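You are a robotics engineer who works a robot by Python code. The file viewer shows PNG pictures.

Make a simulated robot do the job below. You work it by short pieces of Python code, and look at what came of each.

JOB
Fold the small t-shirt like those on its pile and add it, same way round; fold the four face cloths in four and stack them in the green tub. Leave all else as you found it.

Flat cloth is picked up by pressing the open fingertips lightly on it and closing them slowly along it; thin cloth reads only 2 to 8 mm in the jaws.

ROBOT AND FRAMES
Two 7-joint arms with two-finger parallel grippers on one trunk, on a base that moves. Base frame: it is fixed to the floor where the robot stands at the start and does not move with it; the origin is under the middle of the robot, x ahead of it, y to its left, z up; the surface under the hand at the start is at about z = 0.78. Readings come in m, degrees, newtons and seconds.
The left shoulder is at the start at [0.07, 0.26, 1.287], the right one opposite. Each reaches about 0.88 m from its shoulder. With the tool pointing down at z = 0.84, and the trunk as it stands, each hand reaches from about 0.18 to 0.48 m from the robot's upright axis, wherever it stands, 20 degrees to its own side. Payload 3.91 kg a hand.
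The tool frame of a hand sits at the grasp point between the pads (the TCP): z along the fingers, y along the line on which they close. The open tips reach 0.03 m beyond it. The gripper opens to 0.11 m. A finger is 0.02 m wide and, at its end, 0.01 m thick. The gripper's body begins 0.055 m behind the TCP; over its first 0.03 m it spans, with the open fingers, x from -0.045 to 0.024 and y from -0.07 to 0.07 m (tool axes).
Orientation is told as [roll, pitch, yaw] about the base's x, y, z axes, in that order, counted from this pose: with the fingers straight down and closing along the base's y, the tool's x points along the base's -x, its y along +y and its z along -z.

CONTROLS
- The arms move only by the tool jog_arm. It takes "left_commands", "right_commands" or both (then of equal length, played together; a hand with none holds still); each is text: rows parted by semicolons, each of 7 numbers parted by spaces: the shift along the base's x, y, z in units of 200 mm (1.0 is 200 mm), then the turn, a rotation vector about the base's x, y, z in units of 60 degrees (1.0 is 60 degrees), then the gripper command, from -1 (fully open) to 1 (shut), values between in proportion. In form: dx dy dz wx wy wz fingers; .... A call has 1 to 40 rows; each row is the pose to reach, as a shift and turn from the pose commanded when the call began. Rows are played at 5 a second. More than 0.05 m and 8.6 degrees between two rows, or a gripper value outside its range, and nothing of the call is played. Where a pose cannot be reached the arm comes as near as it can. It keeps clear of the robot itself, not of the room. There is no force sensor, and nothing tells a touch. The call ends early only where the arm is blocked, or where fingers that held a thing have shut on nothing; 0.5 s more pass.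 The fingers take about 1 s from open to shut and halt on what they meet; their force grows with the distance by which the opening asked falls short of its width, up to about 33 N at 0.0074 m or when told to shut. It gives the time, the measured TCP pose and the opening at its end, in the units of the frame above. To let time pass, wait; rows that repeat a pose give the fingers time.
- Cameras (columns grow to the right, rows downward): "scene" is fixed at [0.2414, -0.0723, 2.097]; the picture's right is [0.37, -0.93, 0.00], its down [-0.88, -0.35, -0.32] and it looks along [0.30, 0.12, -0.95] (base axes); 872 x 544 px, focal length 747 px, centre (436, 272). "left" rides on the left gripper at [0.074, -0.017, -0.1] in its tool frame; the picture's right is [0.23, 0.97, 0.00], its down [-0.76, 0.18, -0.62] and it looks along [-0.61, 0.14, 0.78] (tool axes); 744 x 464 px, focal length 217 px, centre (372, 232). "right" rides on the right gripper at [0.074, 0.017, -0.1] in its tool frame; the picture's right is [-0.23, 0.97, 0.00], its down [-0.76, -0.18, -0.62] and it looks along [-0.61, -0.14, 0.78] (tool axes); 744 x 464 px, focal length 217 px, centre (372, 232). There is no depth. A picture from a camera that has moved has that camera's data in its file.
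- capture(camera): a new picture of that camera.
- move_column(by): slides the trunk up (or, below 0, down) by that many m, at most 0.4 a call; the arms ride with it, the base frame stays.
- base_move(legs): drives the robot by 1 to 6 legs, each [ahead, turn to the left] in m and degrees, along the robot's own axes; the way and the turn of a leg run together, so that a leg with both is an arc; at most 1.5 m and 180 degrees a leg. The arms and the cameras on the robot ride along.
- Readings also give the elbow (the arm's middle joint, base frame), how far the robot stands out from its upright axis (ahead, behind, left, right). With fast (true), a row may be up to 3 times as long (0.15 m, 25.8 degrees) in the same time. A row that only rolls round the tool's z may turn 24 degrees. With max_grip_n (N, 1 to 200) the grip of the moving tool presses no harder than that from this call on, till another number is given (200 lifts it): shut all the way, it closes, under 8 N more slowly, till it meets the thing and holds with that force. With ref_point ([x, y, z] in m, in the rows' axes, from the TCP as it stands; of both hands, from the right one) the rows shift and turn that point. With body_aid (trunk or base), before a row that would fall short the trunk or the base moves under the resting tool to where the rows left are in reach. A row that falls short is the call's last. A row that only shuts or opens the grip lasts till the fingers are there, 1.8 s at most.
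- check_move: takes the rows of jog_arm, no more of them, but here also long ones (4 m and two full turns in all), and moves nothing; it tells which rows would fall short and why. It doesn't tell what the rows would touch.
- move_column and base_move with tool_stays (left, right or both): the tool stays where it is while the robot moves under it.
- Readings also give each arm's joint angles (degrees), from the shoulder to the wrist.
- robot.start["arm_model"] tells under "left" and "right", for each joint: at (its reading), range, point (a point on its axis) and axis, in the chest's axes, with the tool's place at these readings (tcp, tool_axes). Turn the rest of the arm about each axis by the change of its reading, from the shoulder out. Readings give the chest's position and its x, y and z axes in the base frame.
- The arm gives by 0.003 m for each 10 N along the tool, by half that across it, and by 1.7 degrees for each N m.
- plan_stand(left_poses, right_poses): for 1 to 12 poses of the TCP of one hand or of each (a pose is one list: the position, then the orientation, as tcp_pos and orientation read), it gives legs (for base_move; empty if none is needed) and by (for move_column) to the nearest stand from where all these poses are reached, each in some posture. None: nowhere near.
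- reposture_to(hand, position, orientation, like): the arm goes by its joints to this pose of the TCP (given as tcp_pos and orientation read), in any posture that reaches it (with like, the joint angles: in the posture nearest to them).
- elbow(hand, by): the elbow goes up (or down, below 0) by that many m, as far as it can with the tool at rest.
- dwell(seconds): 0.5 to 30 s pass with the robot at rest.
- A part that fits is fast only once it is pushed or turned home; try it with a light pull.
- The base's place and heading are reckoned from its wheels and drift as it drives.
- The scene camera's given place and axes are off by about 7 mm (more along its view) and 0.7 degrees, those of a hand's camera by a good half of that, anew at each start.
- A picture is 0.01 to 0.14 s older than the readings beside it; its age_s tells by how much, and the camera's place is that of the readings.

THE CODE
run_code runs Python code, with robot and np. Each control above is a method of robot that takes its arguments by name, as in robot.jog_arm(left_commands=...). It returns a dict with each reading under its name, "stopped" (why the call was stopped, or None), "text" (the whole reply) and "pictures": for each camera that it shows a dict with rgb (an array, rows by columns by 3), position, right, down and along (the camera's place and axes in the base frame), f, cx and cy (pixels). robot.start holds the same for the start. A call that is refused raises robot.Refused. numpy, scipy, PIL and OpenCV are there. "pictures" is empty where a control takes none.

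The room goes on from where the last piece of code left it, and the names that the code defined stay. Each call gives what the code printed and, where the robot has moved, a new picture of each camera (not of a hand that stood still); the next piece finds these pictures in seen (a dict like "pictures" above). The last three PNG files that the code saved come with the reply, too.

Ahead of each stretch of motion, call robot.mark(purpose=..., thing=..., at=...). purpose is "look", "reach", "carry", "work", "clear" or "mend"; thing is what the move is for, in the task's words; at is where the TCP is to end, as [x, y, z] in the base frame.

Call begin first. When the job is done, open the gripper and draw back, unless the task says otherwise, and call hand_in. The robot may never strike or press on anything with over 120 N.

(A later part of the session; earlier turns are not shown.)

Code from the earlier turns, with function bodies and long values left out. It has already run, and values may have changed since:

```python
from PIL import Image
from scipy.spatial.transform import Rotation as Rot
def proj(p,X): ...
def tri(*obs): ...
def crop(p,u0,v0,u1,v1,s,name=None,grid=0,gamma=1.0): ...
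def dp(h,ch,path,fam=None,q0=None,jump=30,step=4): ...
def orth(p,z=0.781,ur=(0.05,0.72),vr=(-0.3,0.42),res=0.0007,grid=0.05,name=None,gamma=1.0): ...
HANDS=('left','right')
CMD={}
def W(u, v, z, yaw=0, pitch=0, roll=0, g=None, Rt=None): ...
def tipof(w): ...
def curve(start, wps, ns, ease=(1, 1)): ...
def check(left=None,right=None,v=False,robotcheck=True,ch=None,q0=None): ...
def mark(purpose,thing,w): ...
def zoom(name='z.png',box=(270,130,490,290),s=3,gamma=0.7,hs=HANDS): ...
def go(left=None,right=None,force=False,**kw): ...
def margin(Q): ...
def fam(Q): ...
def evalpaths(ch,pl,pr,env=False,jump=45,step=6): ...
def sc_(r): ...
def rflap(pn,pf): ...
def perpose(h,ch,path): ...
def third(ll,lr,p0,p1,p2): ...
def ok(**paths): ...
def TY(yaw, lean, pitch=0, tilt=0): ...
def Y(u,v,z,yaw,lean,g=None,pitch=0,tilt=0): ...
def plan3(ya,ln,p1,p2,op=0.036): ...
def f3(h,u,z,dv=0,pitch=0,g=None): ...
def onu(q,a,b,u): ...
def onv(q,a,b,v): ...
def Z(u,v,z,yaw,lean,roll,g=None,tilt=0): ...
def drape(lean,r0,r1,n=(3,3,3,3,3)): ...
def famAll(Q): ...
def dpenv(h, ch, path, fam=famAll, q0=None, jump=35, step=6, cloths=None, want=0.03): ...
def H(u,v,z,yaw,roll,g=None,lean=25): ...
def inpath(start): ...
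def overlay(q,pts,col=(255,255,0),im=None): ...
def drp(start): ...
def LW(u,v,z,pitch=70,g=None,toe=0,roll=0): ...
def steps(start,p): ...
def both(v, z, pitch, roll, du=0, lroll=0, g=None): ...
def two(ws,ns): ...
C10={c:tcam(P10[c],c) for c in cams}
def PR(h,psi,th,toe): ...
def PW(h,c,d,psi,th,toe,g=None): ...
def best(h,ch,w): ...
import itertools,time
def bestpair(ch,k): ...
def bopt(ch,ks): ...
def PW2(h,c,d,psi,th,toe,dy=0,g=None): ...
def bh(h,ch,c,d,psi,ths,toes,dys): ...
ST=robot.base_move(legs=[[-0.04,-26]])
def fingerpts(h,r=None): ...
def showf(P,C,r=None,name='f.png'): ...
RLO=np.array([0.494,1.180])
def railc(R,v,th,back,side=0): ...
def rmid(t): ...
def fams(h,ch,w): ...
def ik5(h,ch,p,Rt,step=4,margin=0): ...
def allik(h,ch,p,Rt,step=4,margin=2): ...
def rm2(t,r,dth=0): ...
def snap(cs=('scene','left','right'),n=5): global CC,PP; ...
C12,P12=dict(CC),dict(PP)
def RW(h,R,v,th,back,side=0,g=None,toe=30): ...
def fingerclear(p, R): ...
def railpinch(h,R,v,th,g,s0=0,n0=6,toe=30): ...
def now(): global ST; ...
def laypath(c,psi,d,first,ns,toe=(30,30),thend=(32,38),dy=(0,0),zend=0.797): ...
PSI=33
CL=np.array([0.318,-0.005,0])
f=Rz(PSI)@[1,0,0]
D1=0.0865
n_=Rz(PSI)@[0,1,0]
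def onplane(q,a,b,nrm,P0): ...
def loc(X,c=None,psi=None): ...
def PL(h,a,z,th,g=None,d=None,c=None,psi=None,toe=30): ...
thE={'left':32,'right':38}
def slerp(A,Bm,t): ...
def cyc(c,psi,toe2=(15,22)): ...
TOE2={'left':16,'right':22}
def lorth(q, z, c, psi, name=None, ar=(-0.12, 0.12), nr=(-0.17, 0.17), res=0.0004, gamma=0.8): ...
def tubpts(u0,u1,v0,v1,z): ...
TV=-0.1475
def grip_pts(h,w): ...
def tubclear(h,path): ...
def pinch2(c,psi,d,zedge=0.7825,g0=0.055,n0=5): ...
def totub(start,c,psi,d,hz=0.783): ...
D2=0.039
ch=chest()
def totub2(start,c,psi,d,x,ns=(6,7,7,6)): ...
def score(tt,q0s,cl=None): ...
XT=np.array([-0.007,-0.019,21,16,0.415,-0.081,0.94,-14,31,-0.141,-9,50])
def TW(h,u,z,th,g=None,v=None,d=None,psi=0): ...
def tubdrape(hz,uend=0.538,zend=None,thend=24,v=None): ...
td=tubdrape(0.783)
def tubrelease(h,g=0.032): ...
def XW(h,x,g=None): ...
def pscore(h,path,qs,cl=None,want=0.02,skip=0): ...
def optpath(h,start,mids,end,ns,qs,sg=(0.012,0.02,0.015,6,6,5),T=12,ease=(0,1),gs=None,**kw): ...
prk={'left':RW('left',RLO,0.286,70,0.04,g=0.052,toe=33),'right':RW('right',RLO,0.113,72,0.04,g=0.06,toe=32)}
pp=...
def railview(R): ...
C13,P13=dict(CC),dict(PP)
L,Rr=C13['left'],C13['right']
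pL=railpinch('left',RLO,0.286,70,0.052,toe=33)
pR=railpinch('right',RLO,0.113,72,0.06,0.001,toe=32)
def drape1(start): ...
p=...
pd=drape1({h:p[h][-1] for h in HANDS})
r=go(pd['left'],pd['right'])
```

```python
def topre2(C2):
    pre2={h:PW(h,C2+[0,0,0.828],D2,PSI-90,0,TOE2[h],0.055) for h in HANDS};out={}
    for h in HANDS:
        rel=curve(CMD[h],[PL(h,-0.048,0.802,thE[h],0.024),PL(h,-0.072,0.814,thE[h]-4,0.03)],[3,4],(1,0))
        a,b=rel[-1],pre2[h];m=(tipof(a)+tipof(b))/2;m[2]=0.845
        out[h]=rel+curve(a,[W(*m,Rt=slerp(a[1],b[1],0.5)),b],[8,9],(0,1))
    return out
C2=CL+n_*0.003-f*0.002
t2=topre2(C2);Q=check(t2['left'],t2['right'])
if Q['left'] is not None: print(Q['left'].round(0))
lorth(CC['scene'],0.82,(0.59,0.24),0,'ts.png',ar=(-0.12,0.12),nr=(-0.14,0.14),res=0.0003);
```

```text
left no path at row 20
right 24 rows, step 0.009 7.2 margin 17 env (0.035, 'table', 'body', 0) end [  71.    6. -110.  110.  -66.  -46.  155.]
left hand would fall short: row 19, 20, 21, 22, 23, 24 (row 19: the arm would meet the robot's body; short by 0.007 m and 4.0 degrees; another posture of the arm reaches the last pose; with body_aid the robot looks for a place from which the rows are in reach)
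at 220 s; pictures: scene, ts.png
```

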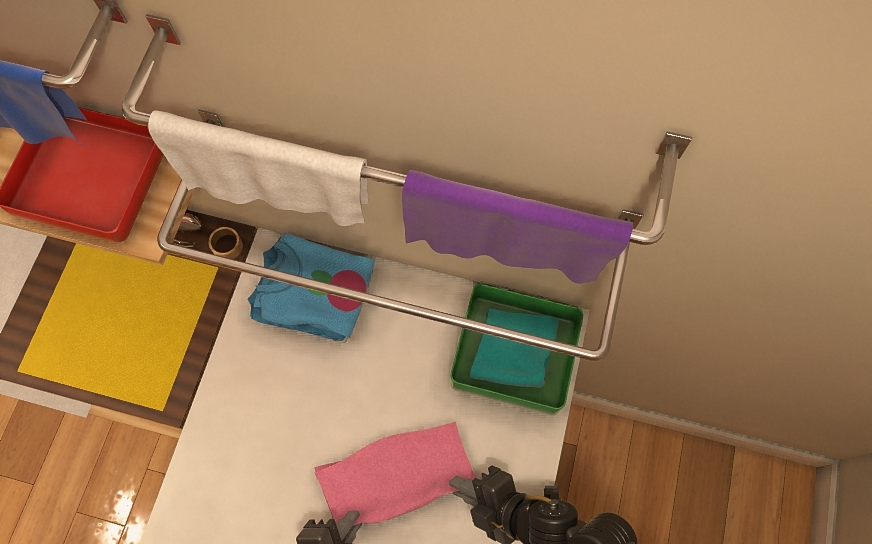

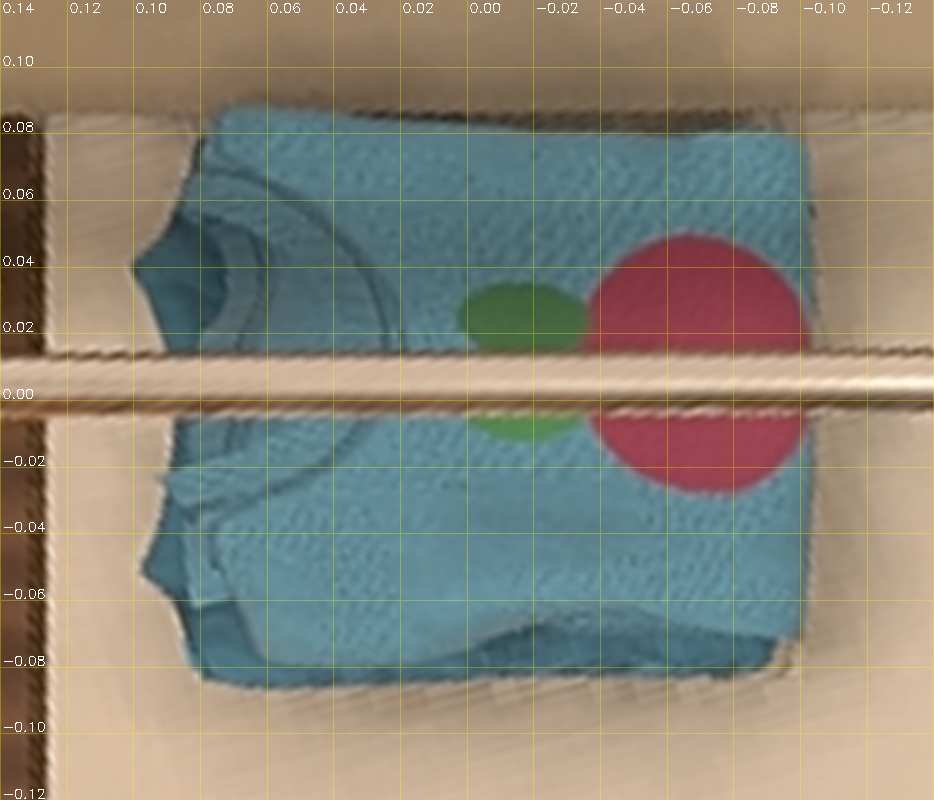

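```python
print(fams('left',ch,CMD['left']))
for i in range(0,24,2):
    w=t2['left'][i];print(i,tipof(w).round(3),[(a[0],a[1],a[2]) for a in fams('left',ch,w)])
```

```text
[(25, [-14, 7, -55, 118, 58, -52, -76], (-84, -66)), (22, [56, 14, -123, 119, -34, -92, 94], (73, 113))]
0 [0.232 0.042 0.798] [(25, [-14, 7, -54, 119, 58, -51, -76], (-84, -67)), (22, [56, 14, -124, 120, -32, -92, 93], (73, 112))]
2 [0.231 0.041 0.802] [(24, [-14, 7, -55, 119, 60, -52, -78], (-84, -70)), (22, [56, 14, -125, 120, -28, -93, 90], (72, 109))]
4 [0.223 0.036 0.808] [(22, [54, 16, -121, 122, -28, -93, 87], (70, 104)), (22, [-15, 5, -55, 121, 62, -53, -81], (-87, -75))]
6 [0.211 0.028 0.814] [(20, [40, 20, -99, 123, -54, -94, 91], (67, 98)), (18, [-16, 3, -55, 123, 66, -55, -86], (-90, -82))]
8 [0.228 0.027 0.823] [(19, [36, 23, -84, 125, -64, -82, 79], (-8, 89)), (16, [-10, 2, -52, 124, 68, -68, -98], (-104, -90)), (0, [75, -14, -143, 124, -82, -71, 171], (171, 171))]
10 [0.245 0.026 0.833] [(19, [55, 21, -99, 124, -64, -66, 87], (77, 106)), (19, [0, 9, -57, 124, 64, -83, -93], (-102, -31))]
12 [0.262 0.024 0.842] [(22, [60, 23, -98, 122, -60, -52, 73], (67, 87)), (19, [1, 3, -46, 122, 56, -95, -106], (-112, -94))]
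14 [0.279 0.023 0.845] [(27, [67, 23, -102, 117, -56, -38, 63], (56, 76)), (10, [5, -1, -38, 117, 50, -104, -115], (-124, -109))]
16 [0.297 0.022 0.843] [(34, [77, 19, -112, 109, -48, -22, 53], (42, 65)), (3, [9, -5, -32, 110, 44, -112, -125], (-132, -122))]
18 [0.317 0.02  0.838] [(33, [80, 15, -113, 99, -50, -8, 40], (27, 54))]
20 [0.335 0.019 0.832] [(30, [82, 10, -116, 87, -52, 5, 28], (13, 44))]
22 [0.346 0.018 0.829] [(28, [82, 5, -119, 80, -54, 13, 20], (4, 37))]
at 220 s; pictures: none, as the robot has not moved
```

```python
endL=t2['left'][-1];relL=t2['left'][:7];qs=ST['left_joint angles']
cands=[]
for u in (0.27,0.30,0.33):
  for v in (0.02,0.06):
    for psi in (15,0,-15,-30):
      for th in (25,35,45):
        for toe in (15,25,35):
            x=(u,v,0.85,psi,th,toe);p=curve(relL[-1],[XW('left',x),endL],[9,9],(0,1))
            if steps(relL[-1],p)[1]>8.5: continue
            cands.append((sum(np.degrees(Rot.from_matrix(a[1]@b[1].T).magnitude()) for a,b in zip([relL[-1]]+p,p))+300*sum(np.linalg.norm(tipof(a)-tipof(b)) for a,b in zip([relL[-1]]+p,p)),x))
cands.sort();print(len(cands));good=[];t0=time.time()
for c,x in cands:
    p=relL+curve(relL[-1],[XW('left',x),endL],[9,9],(0,1))
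    Q,m=dp('left',ch,[w[:2] for w in p],lambda Q:np.abs(Q-qs).max(1)<15,np.array(qs),step=3,jump=30)
    if Q is not None: good.append((round(c),x,round(m),round(np.abs(np.diff(Q,axis=0)).max())))
    if time.time()-t0>40: break
print(len(good));print(*good[:25],sep='\n')
```

```text
78
39
(143, (0.3, 0.02, 0.85, -15, 35, 15), 4, 30)
(144, (0.33, 0.02, 0.85, -15, 35, 15), 18, 30)
(145, (0.3, 0.02, 0.85, -15, 35, 25), 18, 23)
(145, (0.27, 0.02, 0.85, -15, 35, 25), 18, 22)
(146, (0.33, 0.02, 0.85, -15, 35, 25), 18, 28)
(147, (0.3, 0.02, 0.85, -30, 35, 15), 18, 30)
(148, (0.27, 0.02, 0.85, -30, 35, 15), 17, 28)
(148, (0.33, 0.02, 0.85, -30, 35, 15), 15, 30)
(149, (0.27, 0.06, 0.85, -15, 35, 15), 15, 30)
(149, (0.3, 0.06, 0.85, -15, 35, 15), -2, 30)
(150, (0.3, 0.02, 0.85, -30, 35, 25), 18, 30)
(150, (0.3, 0.02, 0.85, -15, 35, 35), 18, 25)
(151, (0.27, 0.06, 0.85, -15, 35, 25), 16, 22)
(151, (0.27, 0.02, 0.85, -30, 35, 25), 18, 26)
(151, (0.27, 0.02, 0.85, -15, 35, 35), 18, 21)
(151, (0.3, 0.06, 0.85, -15, 35, 25), 18, 27)
(151, (0.33, 0.02, 0.85, -30, 35, 25), 12, 30)
(152, (0.33, 0.02, 0.85, -15, 35, 35), 18, 28)
(152, (0.33, 0.06, 0.85, -15, 35, 15), 18, 30)
(153, (0.27, 0.06, 0.85, -30, 35, 15), 16, 26)
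(154, (0.3, 0.06, 0.85, -30, 35, 15), 18, 30)
(154, (0.33, 0.06, 0.85, -15, 35, 25), 18, 28)
(156, (0.27, 0.06, 0.85, -30, 35, 25), 17, 29)
(156, (0.3, 0.02, 0.85, -30, 45, 15), 18, 13)
(156, (0.27, 0.06, 0.85, -15, 35, 35), 17, 23)
at 220 s; pictures: none, as the robot has not moved
```

```python
def reach(**paths):
    try: ok(**paths);return True
    except RuntimeError as e: return str(e)[:110]
for c,x,m,j in sorted(good,key=lambda a:a[0]+a[3]*1.0)[:14]:
    p=relL+curve(relL[-1],[XW('left',x),endL],[9,9],(0,1));print(c,x,m,j,reach(left=p))
```

```text
145 (0.27, 0.02, 0.85, -15, 35, 25) 18 22 True
145 (0.3, 0.02, 0.85, -15, 35, 25) 18 23 True
156 (0.3, 0.02, 0.85, -30, 45, 15) 18 13 True
157 (0.27, 0.02, 0.85, -30, 45, 15) 18 13 True
151 (0.27, 0.02, 0.85, -15, 35, 35) 18 21 True
143 (0.3, 0.02, 0.85, -15, 35, 15) 4 30 left hand would fall short: row 16 (row 16: the arm would meet the robot's body; short by 0.008 m and 5.0 degr
151 (0.27, 0.06, 0.85, -15, 35, 25) 16 22 True
144 (0.33, 0.02, 0.85, -15, 35, 15) 18 30 left hand would fall short: row 15 (row 15: the arm would meet the robot's body; short by 0.005 m and 2.0 degr
146 (0.33, 0.02, 0.85, -15, 35, 25) 18 28 True
162 (0.27, 0.06, 0.85, -30, 45, 15) 17 12 True
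150 (0.3, 0.02, 0.85, -15, 35, 35) 18 25 True
158 (0.33, 0.02, 0.85, -30, 45, 15) 18 17 True
148 (0.27, 0.02, 0.85, -30, 35, 15) 17 28 True
160 (0.27, 0.02, 0.85, -30, 45, 25) 18 16 True
at 220 s; pictures: scene
```

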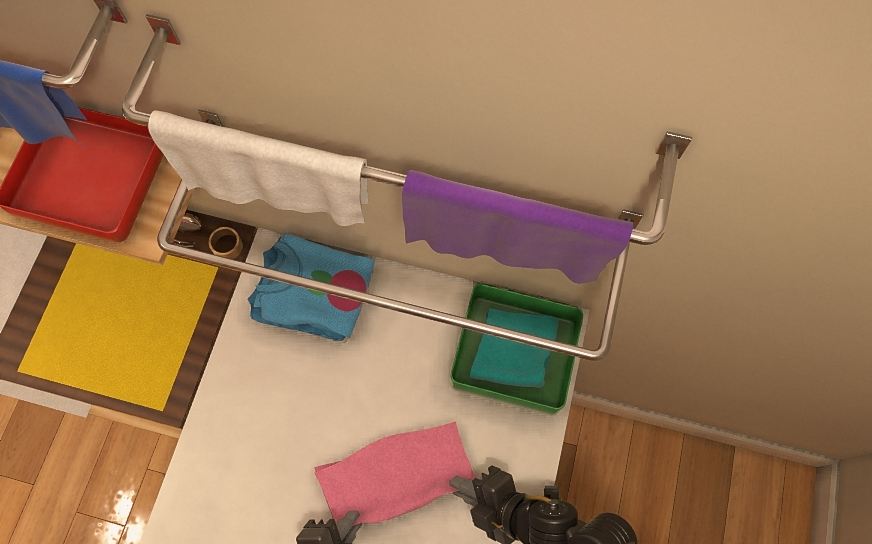

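```python
t2['left']=relL+curve(relL[-1],[XW('left',(0.29,0.025,0.85,-28,44,18)),endL],[9,10],(0,1))
t2['right']=t2['right'][:7]+curve(t2['right'][6],[t2['right'][14],t2['right'][-1]],[9,10],(0,1))
Q=check(t2['left'],t2['right'])
mark('reach','pink face cloth',t2['right'][-1])
r=go(t2['left'],t2['right']);snap(n=3)
for c in CC: lorth(CC[c],0.786,C2,PSI,c+'_o.png')
```

```text
left 26 rows, step 0.011 7.1 margin 18 env (0.044, 'table', 'body', 0) end [  86.    3. -127.   80.  -46.   17.   23.]
right 26 rows, step 0.008 6.5 margin 17 env (0.035, 'table', 'body', 0) end [  71.    6. -110.  110.  -66.  -46.  155.]
arms (0.059, 'finger', 'finger', 21)
every row is in reach
left tip [0.3479 0.0184 0.8274] err mm [ 0.3  0.8 -0.5] deg [ 0.  -0.2  0.1] gap 0.0552 [70.6, 7.8, -94.6, 72.9, -75.2, -0.6, 6.9]
right tip [ 0.2822 -0.0245  0.8281] err mm [0.1 0.5 0.1] deg [-0.2 -0.2 -0.2] gap 0.0557 [56.6, 9.4, -90.1, 108.8, -83.0, -53.0, 149.3]
t 225.9 chest z 1.3001
at 226 s; pictures: scene, right, left, scene_o.png, left_o.png, right_o.png
```

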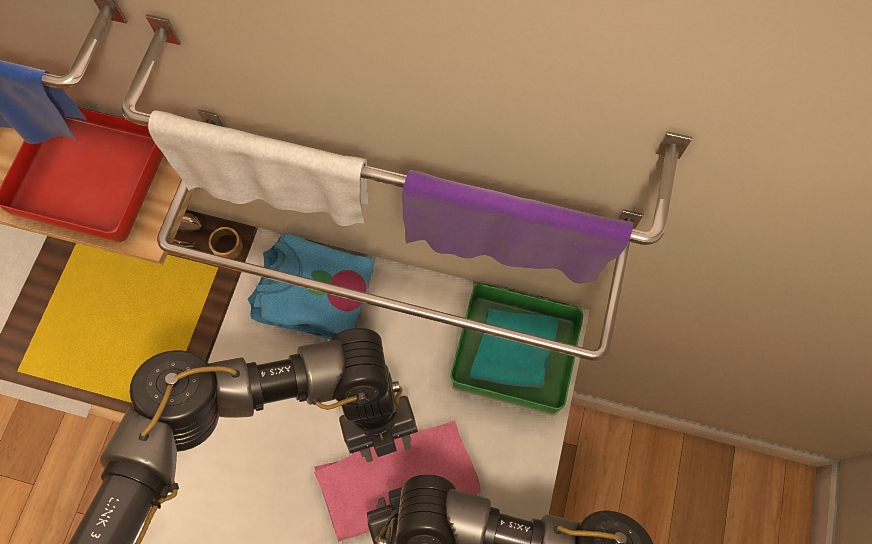

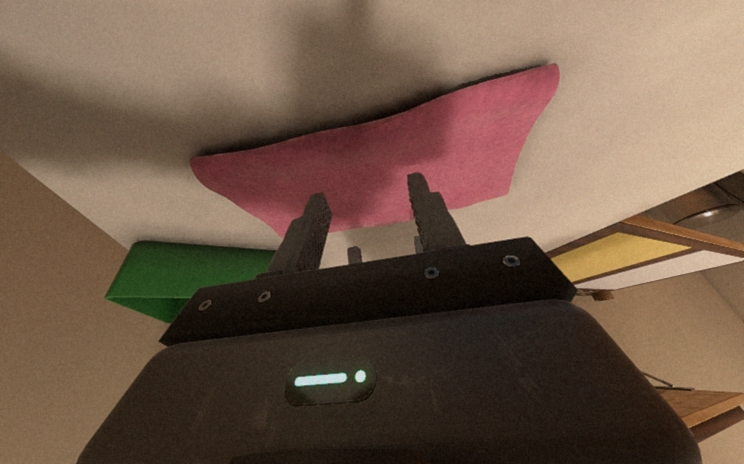

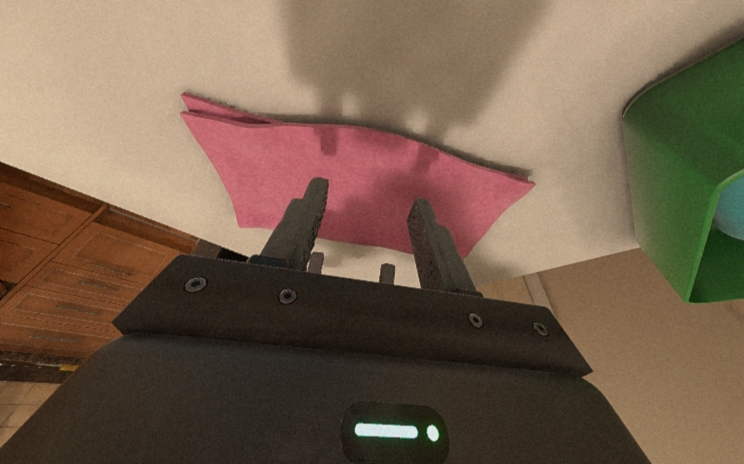

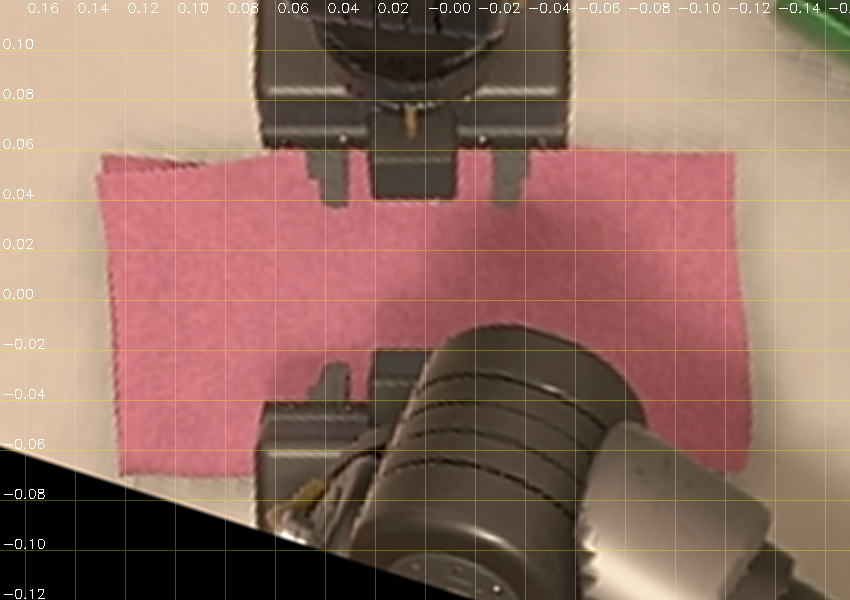

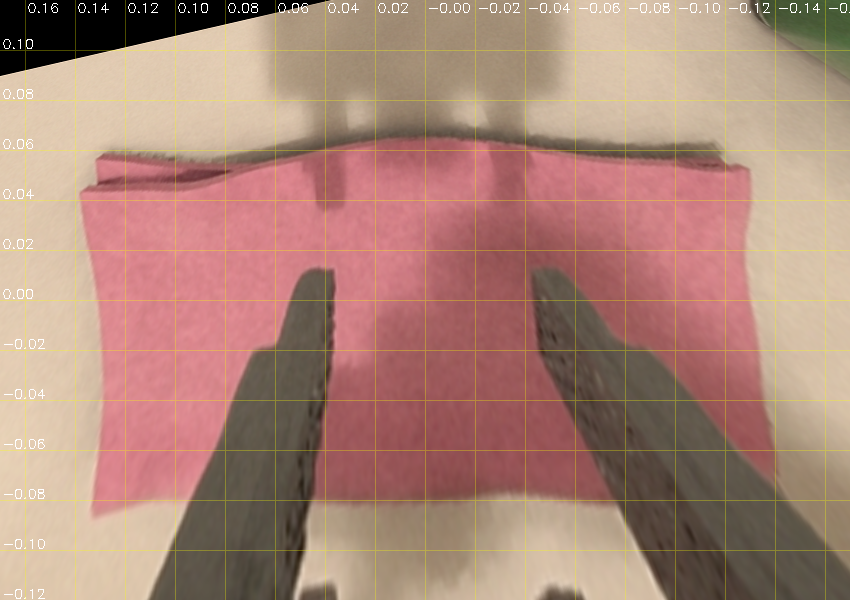

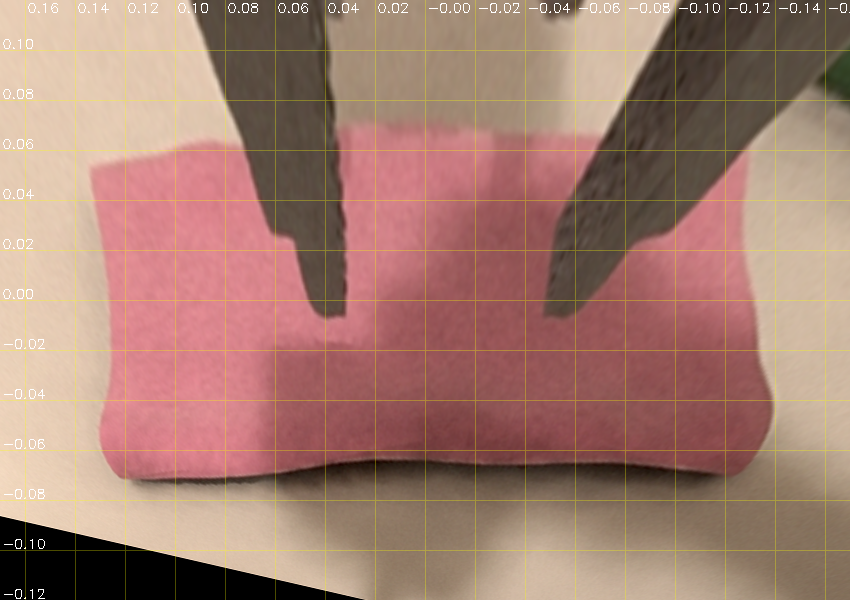

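```python
def second(C3,psi2,name,zover=0.955):
    p2=pinch2(C3,psi2,D2);st={h:p2[h][-1] for h in HANDS};c=np.array([C3[0],C3[1],0]);x=XT;tt={}
    for h in HANDS:
        t=TOE2[h]
        tt[h]=curve(st[h],[PW(h,c+[x[0],x[1],0.85],D2,-36,x[3],t),PW(h,(x[4],x[5],x[6]),D2,x[7],x[8],t),PW(h,(0.485,x[9],max(0.97,zover+0.003)),D2,x[10],x[11],t),PW(h,(0.602,TV,zover),D2,0,57,t)],[8,7,6,7])
    check(p2['left']+tt['left'],p2['right']+tt['right'],robotcheck=False);ok(left=p2['left']+tt['left'],right=p2['right']+tt['right'])
    mark('reach',name,p2['right'][-1]);r=go(p2['left'],p2['right'])
    zoom('pinch.png',box=(150,80,600,290),s=1.7)
    assert all(0.0075<r[h+'_finger_gap']<0.016 for h in HANDS)
    mark('carry',name,tt['right'][-1]);r=go(tt['left'],tt['right']);snap(n=3)
    for c in HANDS: crop(PP[c],120,0,620,300,2.5,name=c+'.png',gamma=0.65,grid=20)
second(C2-f*0.002,PSI-90+2.5,'pink face cloth',0.958)
```

```text
left 42 rows, step 0.023 4.3 margin 16 env (0.03, 'railLo', 'j5', 40) end [  83.   -4. -117.   68.  -21.  -42.   50.]
right 42 rows, step 0.029 4.3 margin 12 env (0.06, 'brLo-0.25', 'j6', 41) end [  84.   33. -123.   89.    4.  -28.   26.]
arms (0.059, 'finger', 'finger', 17)
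left tip [0.3448 0.0173 0.789 ] err mm [ 0.2 -0.7  2.7] deg [-0.1  0.2 -0.2] gap 0.0096 [68.7, 6.4, -100.0, 68.2, -68.8, 1.0, 6.2]
right tip [ 0.2817 -0.0264  0.79  ] err mm [0.3 0.9 2.7] deg [-0.  -0.3  0.1] gap 0.0106 [54.7, 12.3, -94.9, 104.4, -66.6, -53.7, 132.3]
t 231.3 chest z 1.3003
left tip [ 0.6023 -0.1091  0.9573] err mm [ 0.4 -0.5 -0.6] deg [ 0.2  0.1 -0.3] gap 0.0089 [72.1, 1.1, -98.5, 68.4, -17.7, -47.3, 25.6]
right tip [ 0.6023 -0.1858  0.9581] err mm [0.4 0.6 0.2] deg [-0.1  0.1  0.2] gap 0.0087 [79.1, 35.5, -113.0, 88.7, -0.6, -27.3, 20.3]
t 237.3 chest z 1.2997
at 238 s; pictures: scene, right, left, pinch.png, left.png, right.png
```

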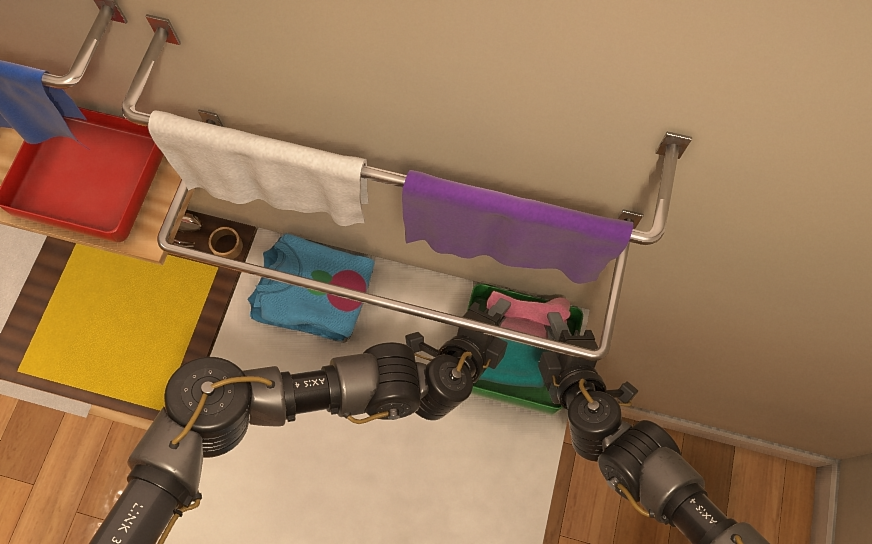

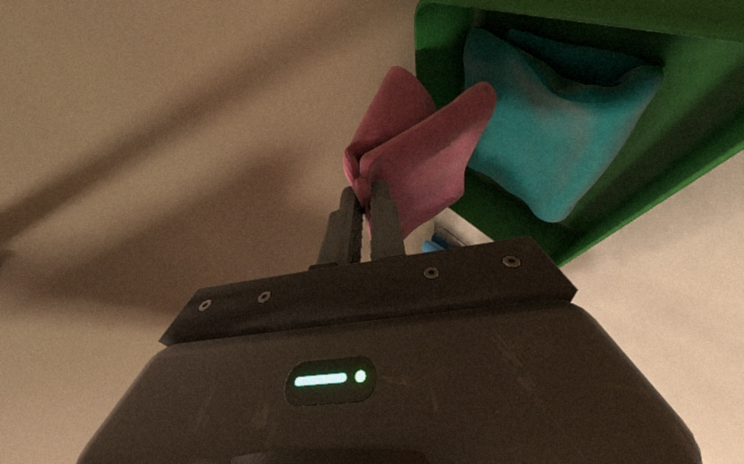

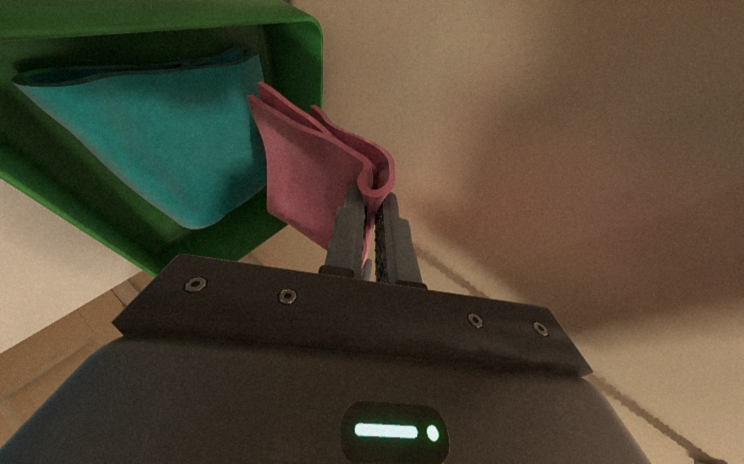

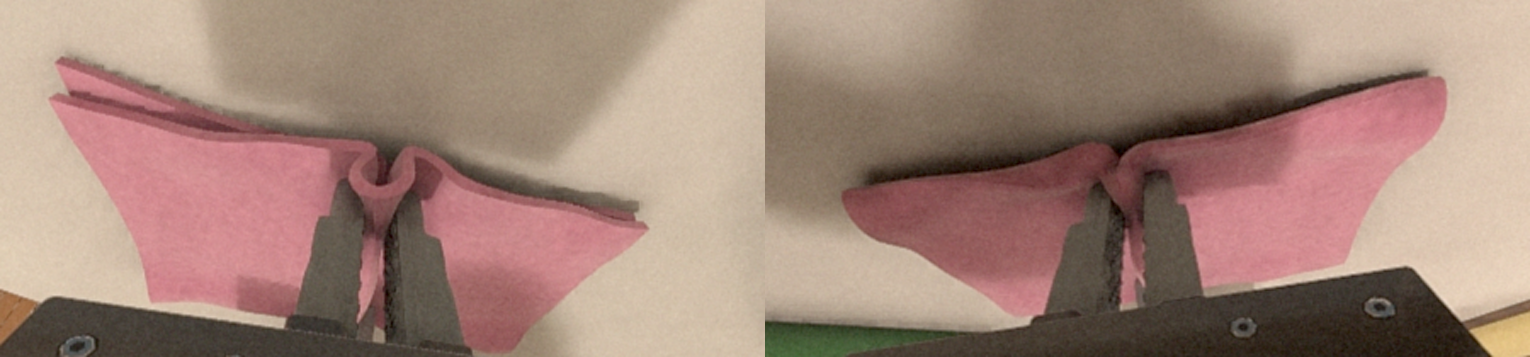

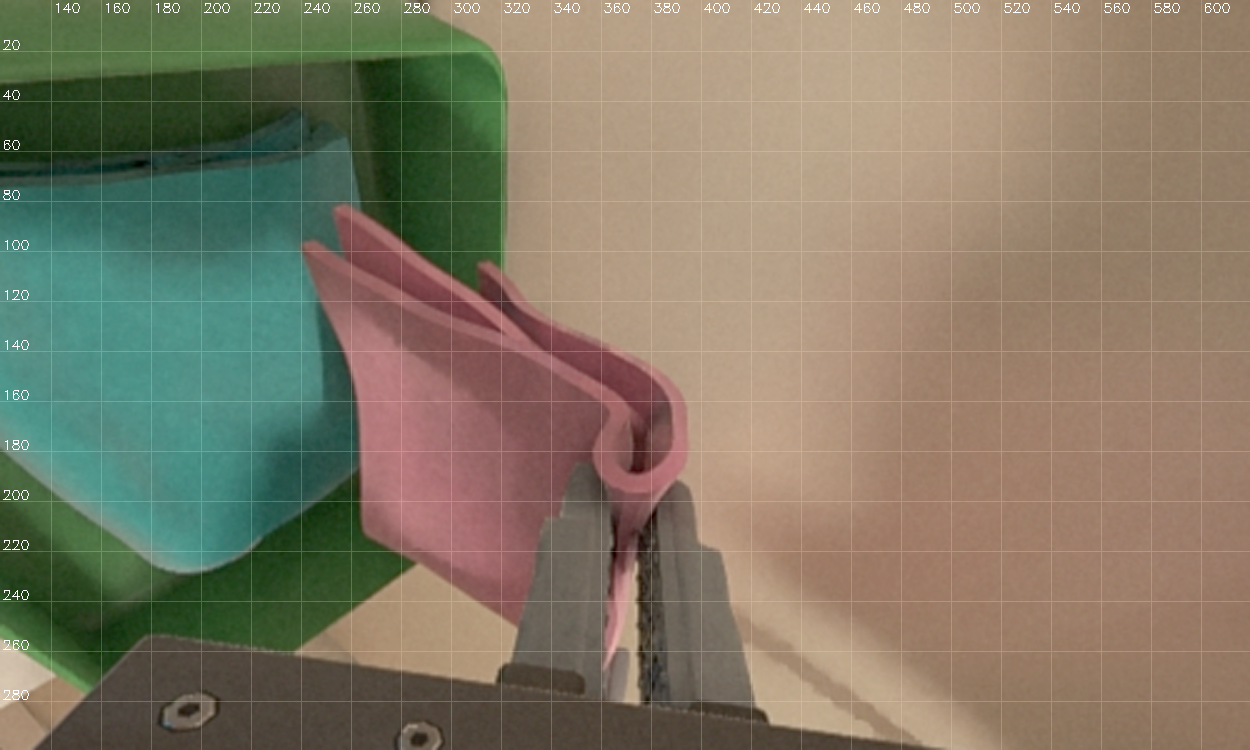

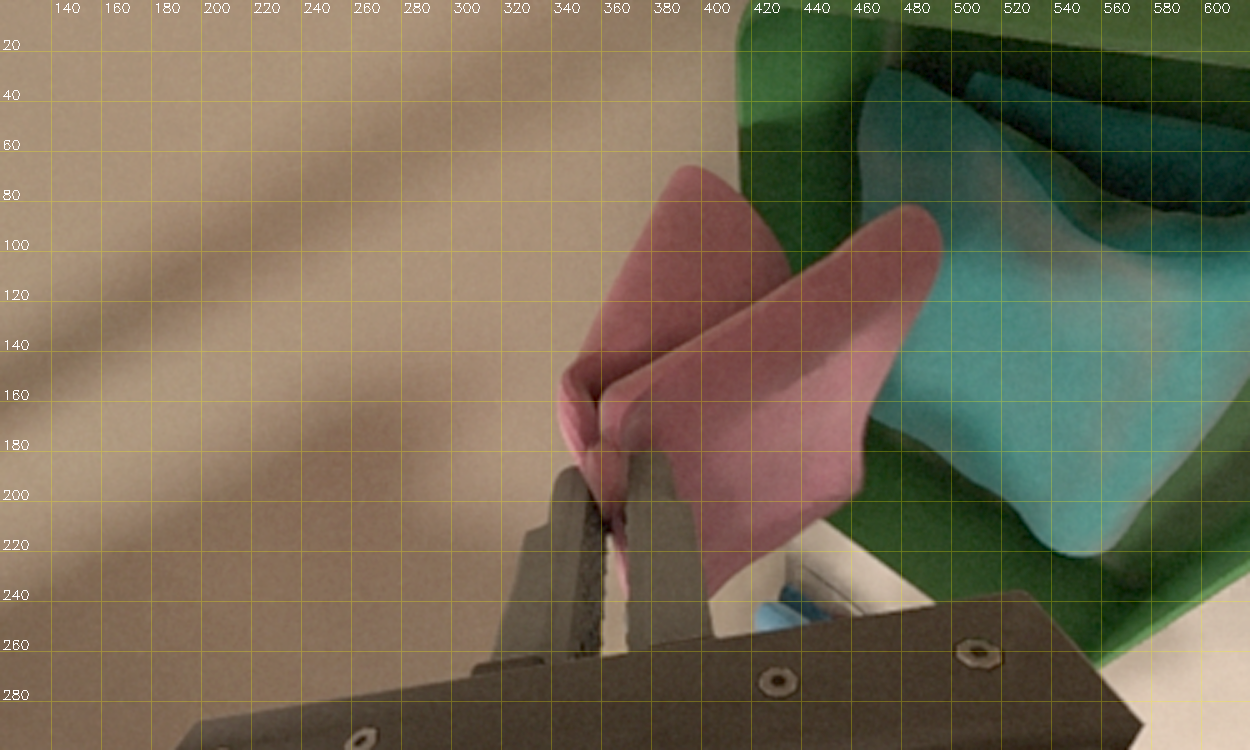

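```python
L,Rr=CC['left'],CC['right']
print([onv(Rr,*px,-0.208).round(3) for px in ((396,66),(490,82))],'teal arch',tri((Rr,575,100),(L,195,228)))
for th,u,z in ((30,0.534,0.838),(38,0.535,0.84),(45,0.535,0.845)):
    print(th,[tubclear(h,[TW(h,u,z,th)]) for h in HANDS],[best(h,ch,TW(h,u,z,th))[0] for h in HANDS])
td=tubdrape(0.803,0.535,0.839,35,v=-0.146)
Q=check(td['left'],td['right'])
for h in HANDS: print(tubclear(h,td[h]))
```

```text
[array([ 0.674, -0.208,  0.867]), array([ 0.598, -0.208,  0.849])] teal arch (array([ 0.5395, -0.2005,  0.8277]), [0.0128, 0.0128])
Traceback (most recent call last):
  File "code131", line 5, in <module>
    print(th,[tubclear(h,[TW(h,u,z,th)]) for h in HANDS],[best(h,ch,TW(h,u,z,th))[0] for h in HANDS])
              ~~~~~~~~^^^^^^^^^^^^^^^^^^
  File "code110", line 20, in tubclear
    X=grip_pts(h,w);d=[]
  File "code110", line 4, in grip_pts
    g=max(w[2],0.01)/2;P=[]
      ~~~^^^^^^^^^^^
TypeError: '>' not supported between instances of 'float' and 'NoneType'
at 238 s; pictures: none, as the robot has not moved
```

```python
for th,u,z in ((30,0.534,0.838),(38,0.535,0.84),(45,0.535,0.845)):
    print(th,[tubclear(h,[TW(h,u,z,th,0)]) for h in HANDS],[best(h,ch,TW(h,u,z,th))[0] for h in HANDS])
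td=tubdrape(0.803,0.535,0.839,35,v=-0.146)
Q=check(td['left'],td['right'])
for h in HANDS: print(tubclear(h,td[h]))
```

```text
30 [array([0.009]), array([0.009])] [19, 52]
38 [array([0.007]), array([0.007])] [22, 58]
45 [array([0.005]), array([0.005])] [24, 57]
left 23 rows, step 0.011 4.2 margin 19 env (0.049, 'tub', 'body', 19) end [ 51.  -2. -68.  60. -31. -48.   6.]
right 23 rows, step 0.011 4.2 margin 22 env (0.047, 'tub', 'body', 19) end [  79.   30. -124.   83.  -10.  -17.   40.]
arms (0.062, 'finger', 'finger', 0)
every row is in reach
[0.089 0.082 0.075 0.069 0.062 0.055 0.049 0.044 0.038 0.035 0.033 0.034 0.034 0.035 0.035 0.035 0.035 0.035 0.034 0.024 0.016 0.01  0.008]
[0.085 0.079 0.072 0.065 0.059 0.052 0.046 0.041 0.035 0.031 0.03  0.03  0.031 0.031 0.031 0.031 0.03  0.03  0.031 0.024 0.016 0.01  0.008]
at 239 s; pictures: scene
```

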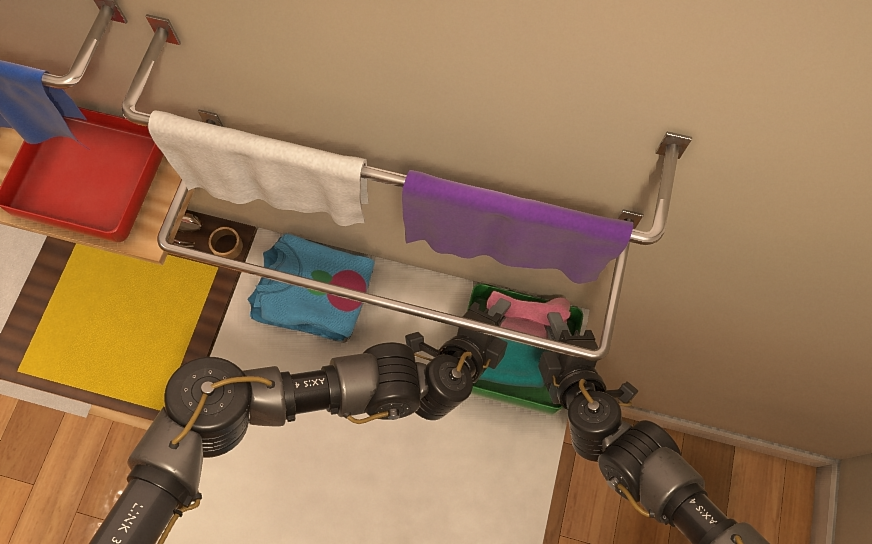

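```python
td=tubdrape(0.803,0.536,0.835,33,v=-0.146);print([tubclear(h,td[h]).min() for h in HANDS])
def tubview(z=0.81):
    Image.fromarray(np.hstack([crop(PP[c],170,0,570,280,2,gamma=0.55) for c in HANDS])).save('h.png')
    orth(CC['scene'],z,(0.46,0.71),(-0.29,-0.01),0.0004,grid=0.02,name='t1.png',gamma=0.7)
mark('carry','pink face cloth',td['right'][-1])
r=go(td['left'],td['right']);snap(n=3);tubview()
```

```text
[np.float64(0.008), np.float64(0.008)]
left tip [ 0.5369 -0.1071  0.8352] err mm [ 0.8 -0.   0.1] deg [-0.1 -0.1  0. ] gap 0.0086 [63.9, -2.6, -90.5, 56.9, -36.5, -34.7, 32.9]
right tip [ 0.5362 -0.184   0.8349] err mm [ 0.1  0.9 -0.1] deg [-0.  -0.3  0.2] gap 0.0083 [73.9, 31.4, -112.7, 81.5, -17.7, -15.6, 34.3]
t 244.0 chest z 1.2991
at 244 s; pictures: scene, right, left, h.png, t1.png
```

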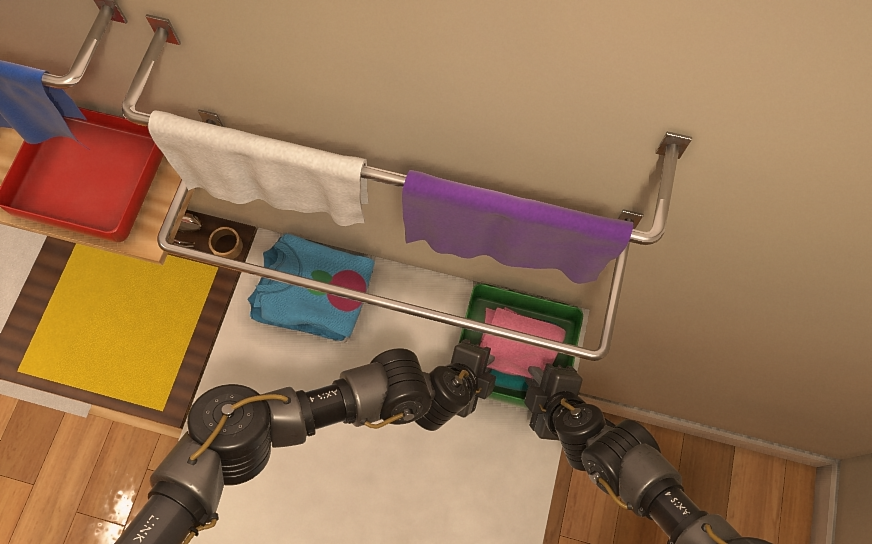

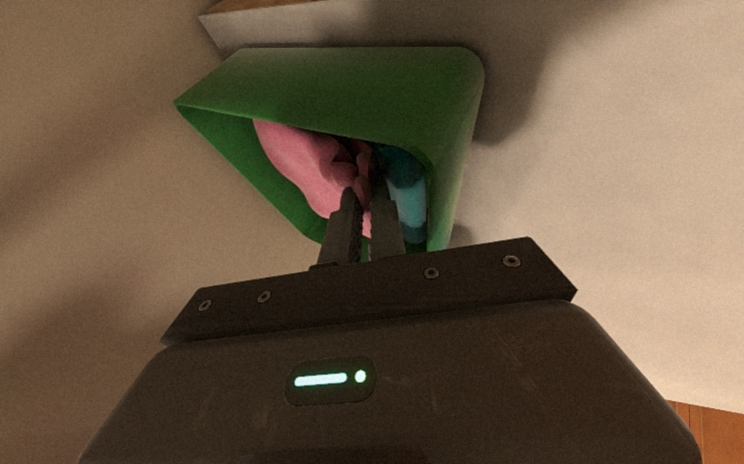

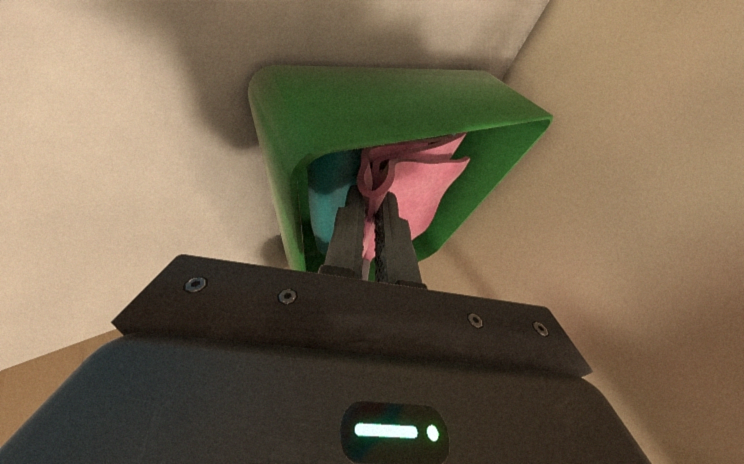

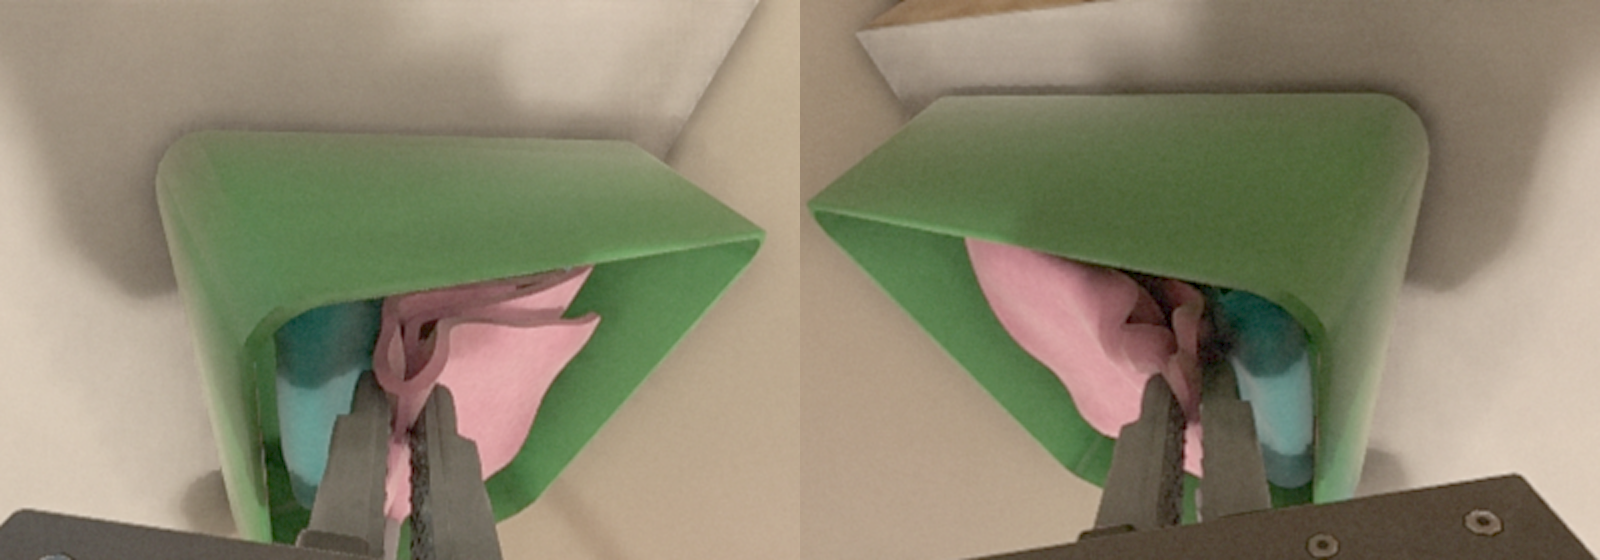

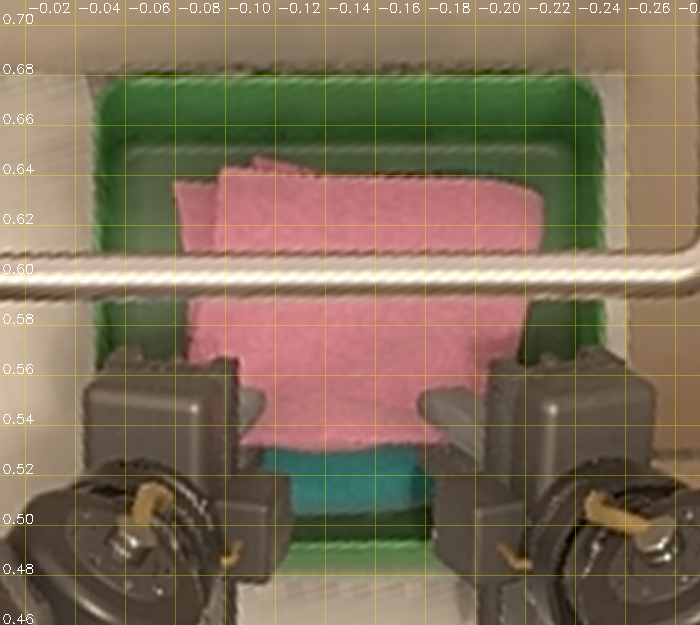

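```python
rl={h:tubrelease(h) for h in HANDS}
up={'left':curve(rl['left'][-1],[XW('left',(0.505,-0.085,0.915,0,46,20))],[4],(0,1)),'right':curve(rl['right'][-1],[XW('right',(0.505,-0.183,0.915,0,46,24))],[4],(0,1))}
print([tubclear(h,rl[h]+up[h]) for h in HANDS])
mark('clear','pink face cloth',up['right'][-1])
r=go(rl['left']+up['left'],rl['right']+up['right']);snap(n=4);tubview(0.82)
```

```text
[array([0.008, 0.008, 0.008, 0.009, 0.011, 0.019, 0.024, 0.031, 0.04 , 0.045]), array([0.008, 0.008, 0.008, 0.009, 0.011, 0.017, 0.024, 0.03 , 0.04 , 0.044])]
left tip [ 0.505  -0.0846  0.9146] err mm [ 0.1  0.3 -0.3] deg [0.2 0.2 0.2] gap 0.0321 [67.2, 9.6, -94.3, 87.3, -29.7, -51.6, 35.5]
right tip [ 0.5053 -0.1829  0.915 ] err mm [0.4 0.1 0.1] deg [ 0.1  0.1 -0. ] gap 0.0324 [76.4, 41.0, -112.8, 102.4, -7.2, -31.4, 25.6]
t 246.5 chest z 1.3001
at 246 s; pictures: scene, right, left, h.png, t1.png
```

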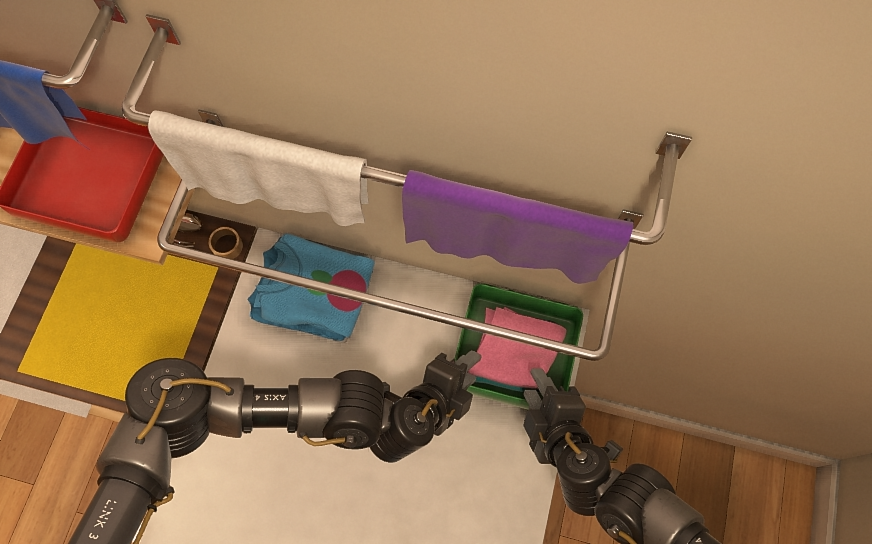

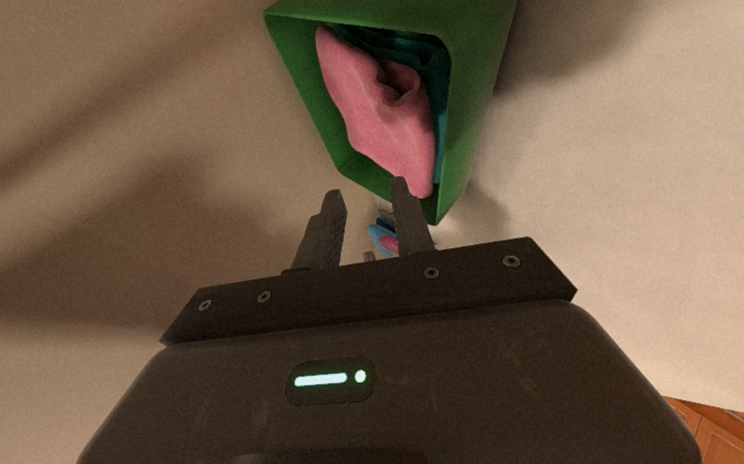

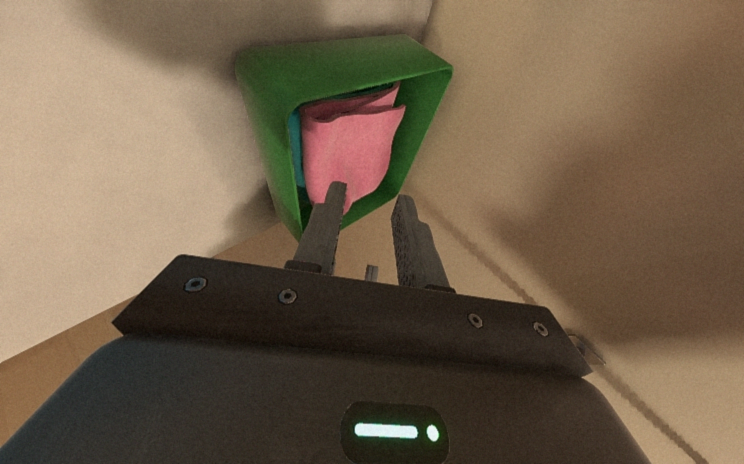

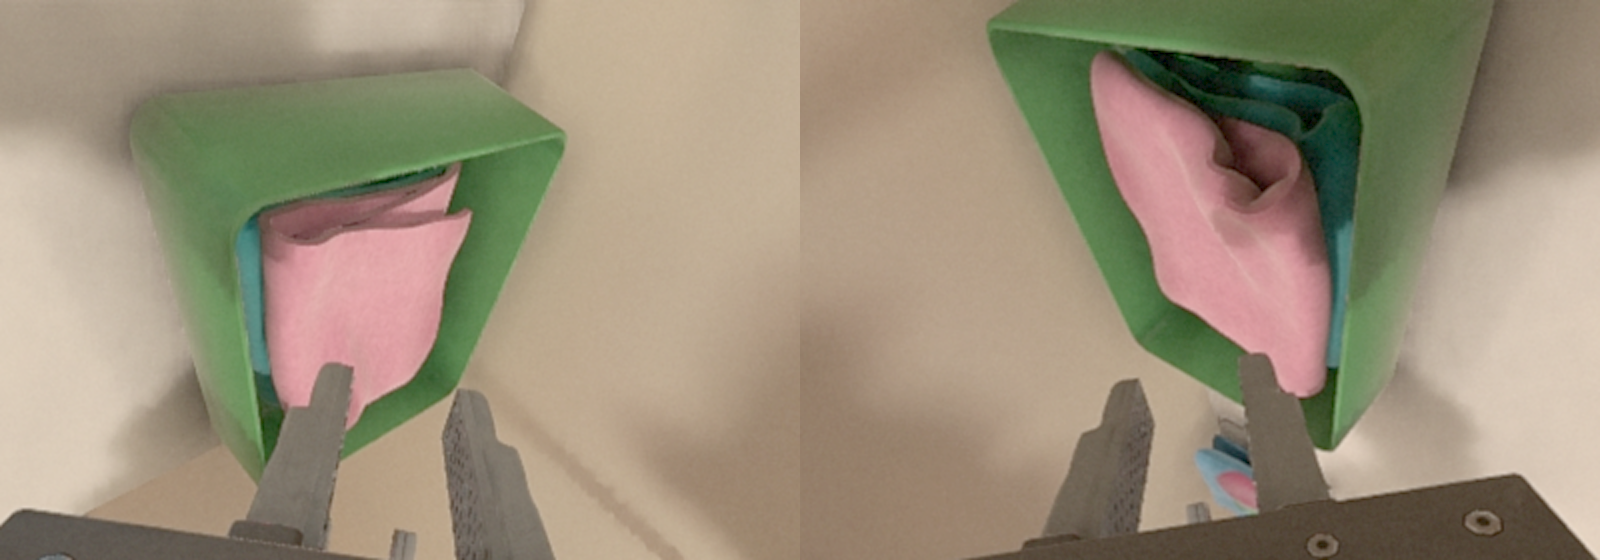

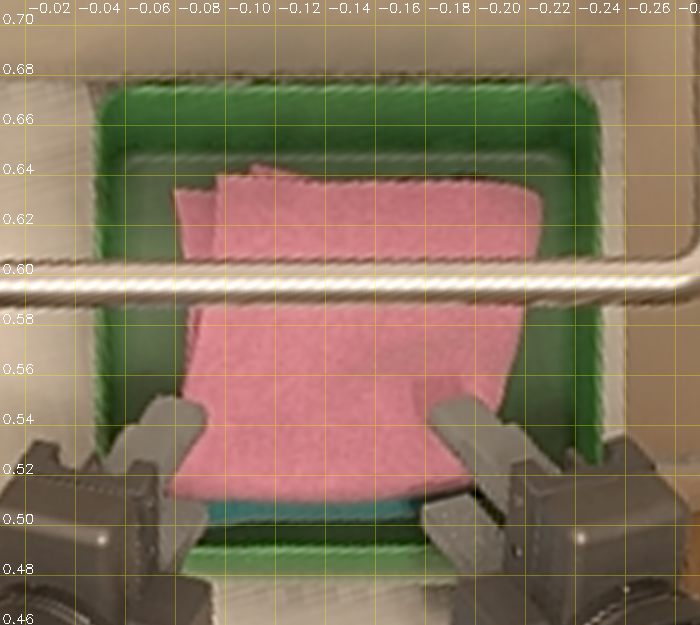

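```python
L,Rr,Sc=CC['left'],CC['right'],CC['scene']
sp=lambda u,v,z:(Sc,*proj(Sc,(u,v,z)))
print('far right',tri((Rr,319,30),sp(0.632,-0.225,0.82)))
print('top ply corner',tri((L,405,105),sp(0.640,-0.097,0.82)),'bottom',tri((L,399,83),sp(0.634,-0.080,0.82)))
print('pucker',[onv(Rr,*px,-0.2).round(3) for px in ((397,103),(378,82),(418,75),(387,60))])
crop(PP['right'],290,10,470,140,7,name='r.png',gamma=0.5,grid=20);crop(PP['left'],280,60,430,160,8,name='l.png',gamma=0.5,grid=20);
```

```text
far right (array([ 0.6306, -0.2242,  0.8234]), [0.0006, 0.0006])
top ply corner (array([ 0.6386, -0.0975,  0.8233]), [0.0006, 0.0006]) bottom (array([ 0.6369, -0.0809,  0.8082]), [0.0013, 0.0013])
pucker [array([ 0.529, -0.2  ,  0.848]), array([ 0.56 , -0.2  ,  0.833]), array([ 0.535, -0.2  ,  0.814]), array([ 0.574, -0.2  ,  0.804])]
at 246 s; pictures: r.png, l.png
```

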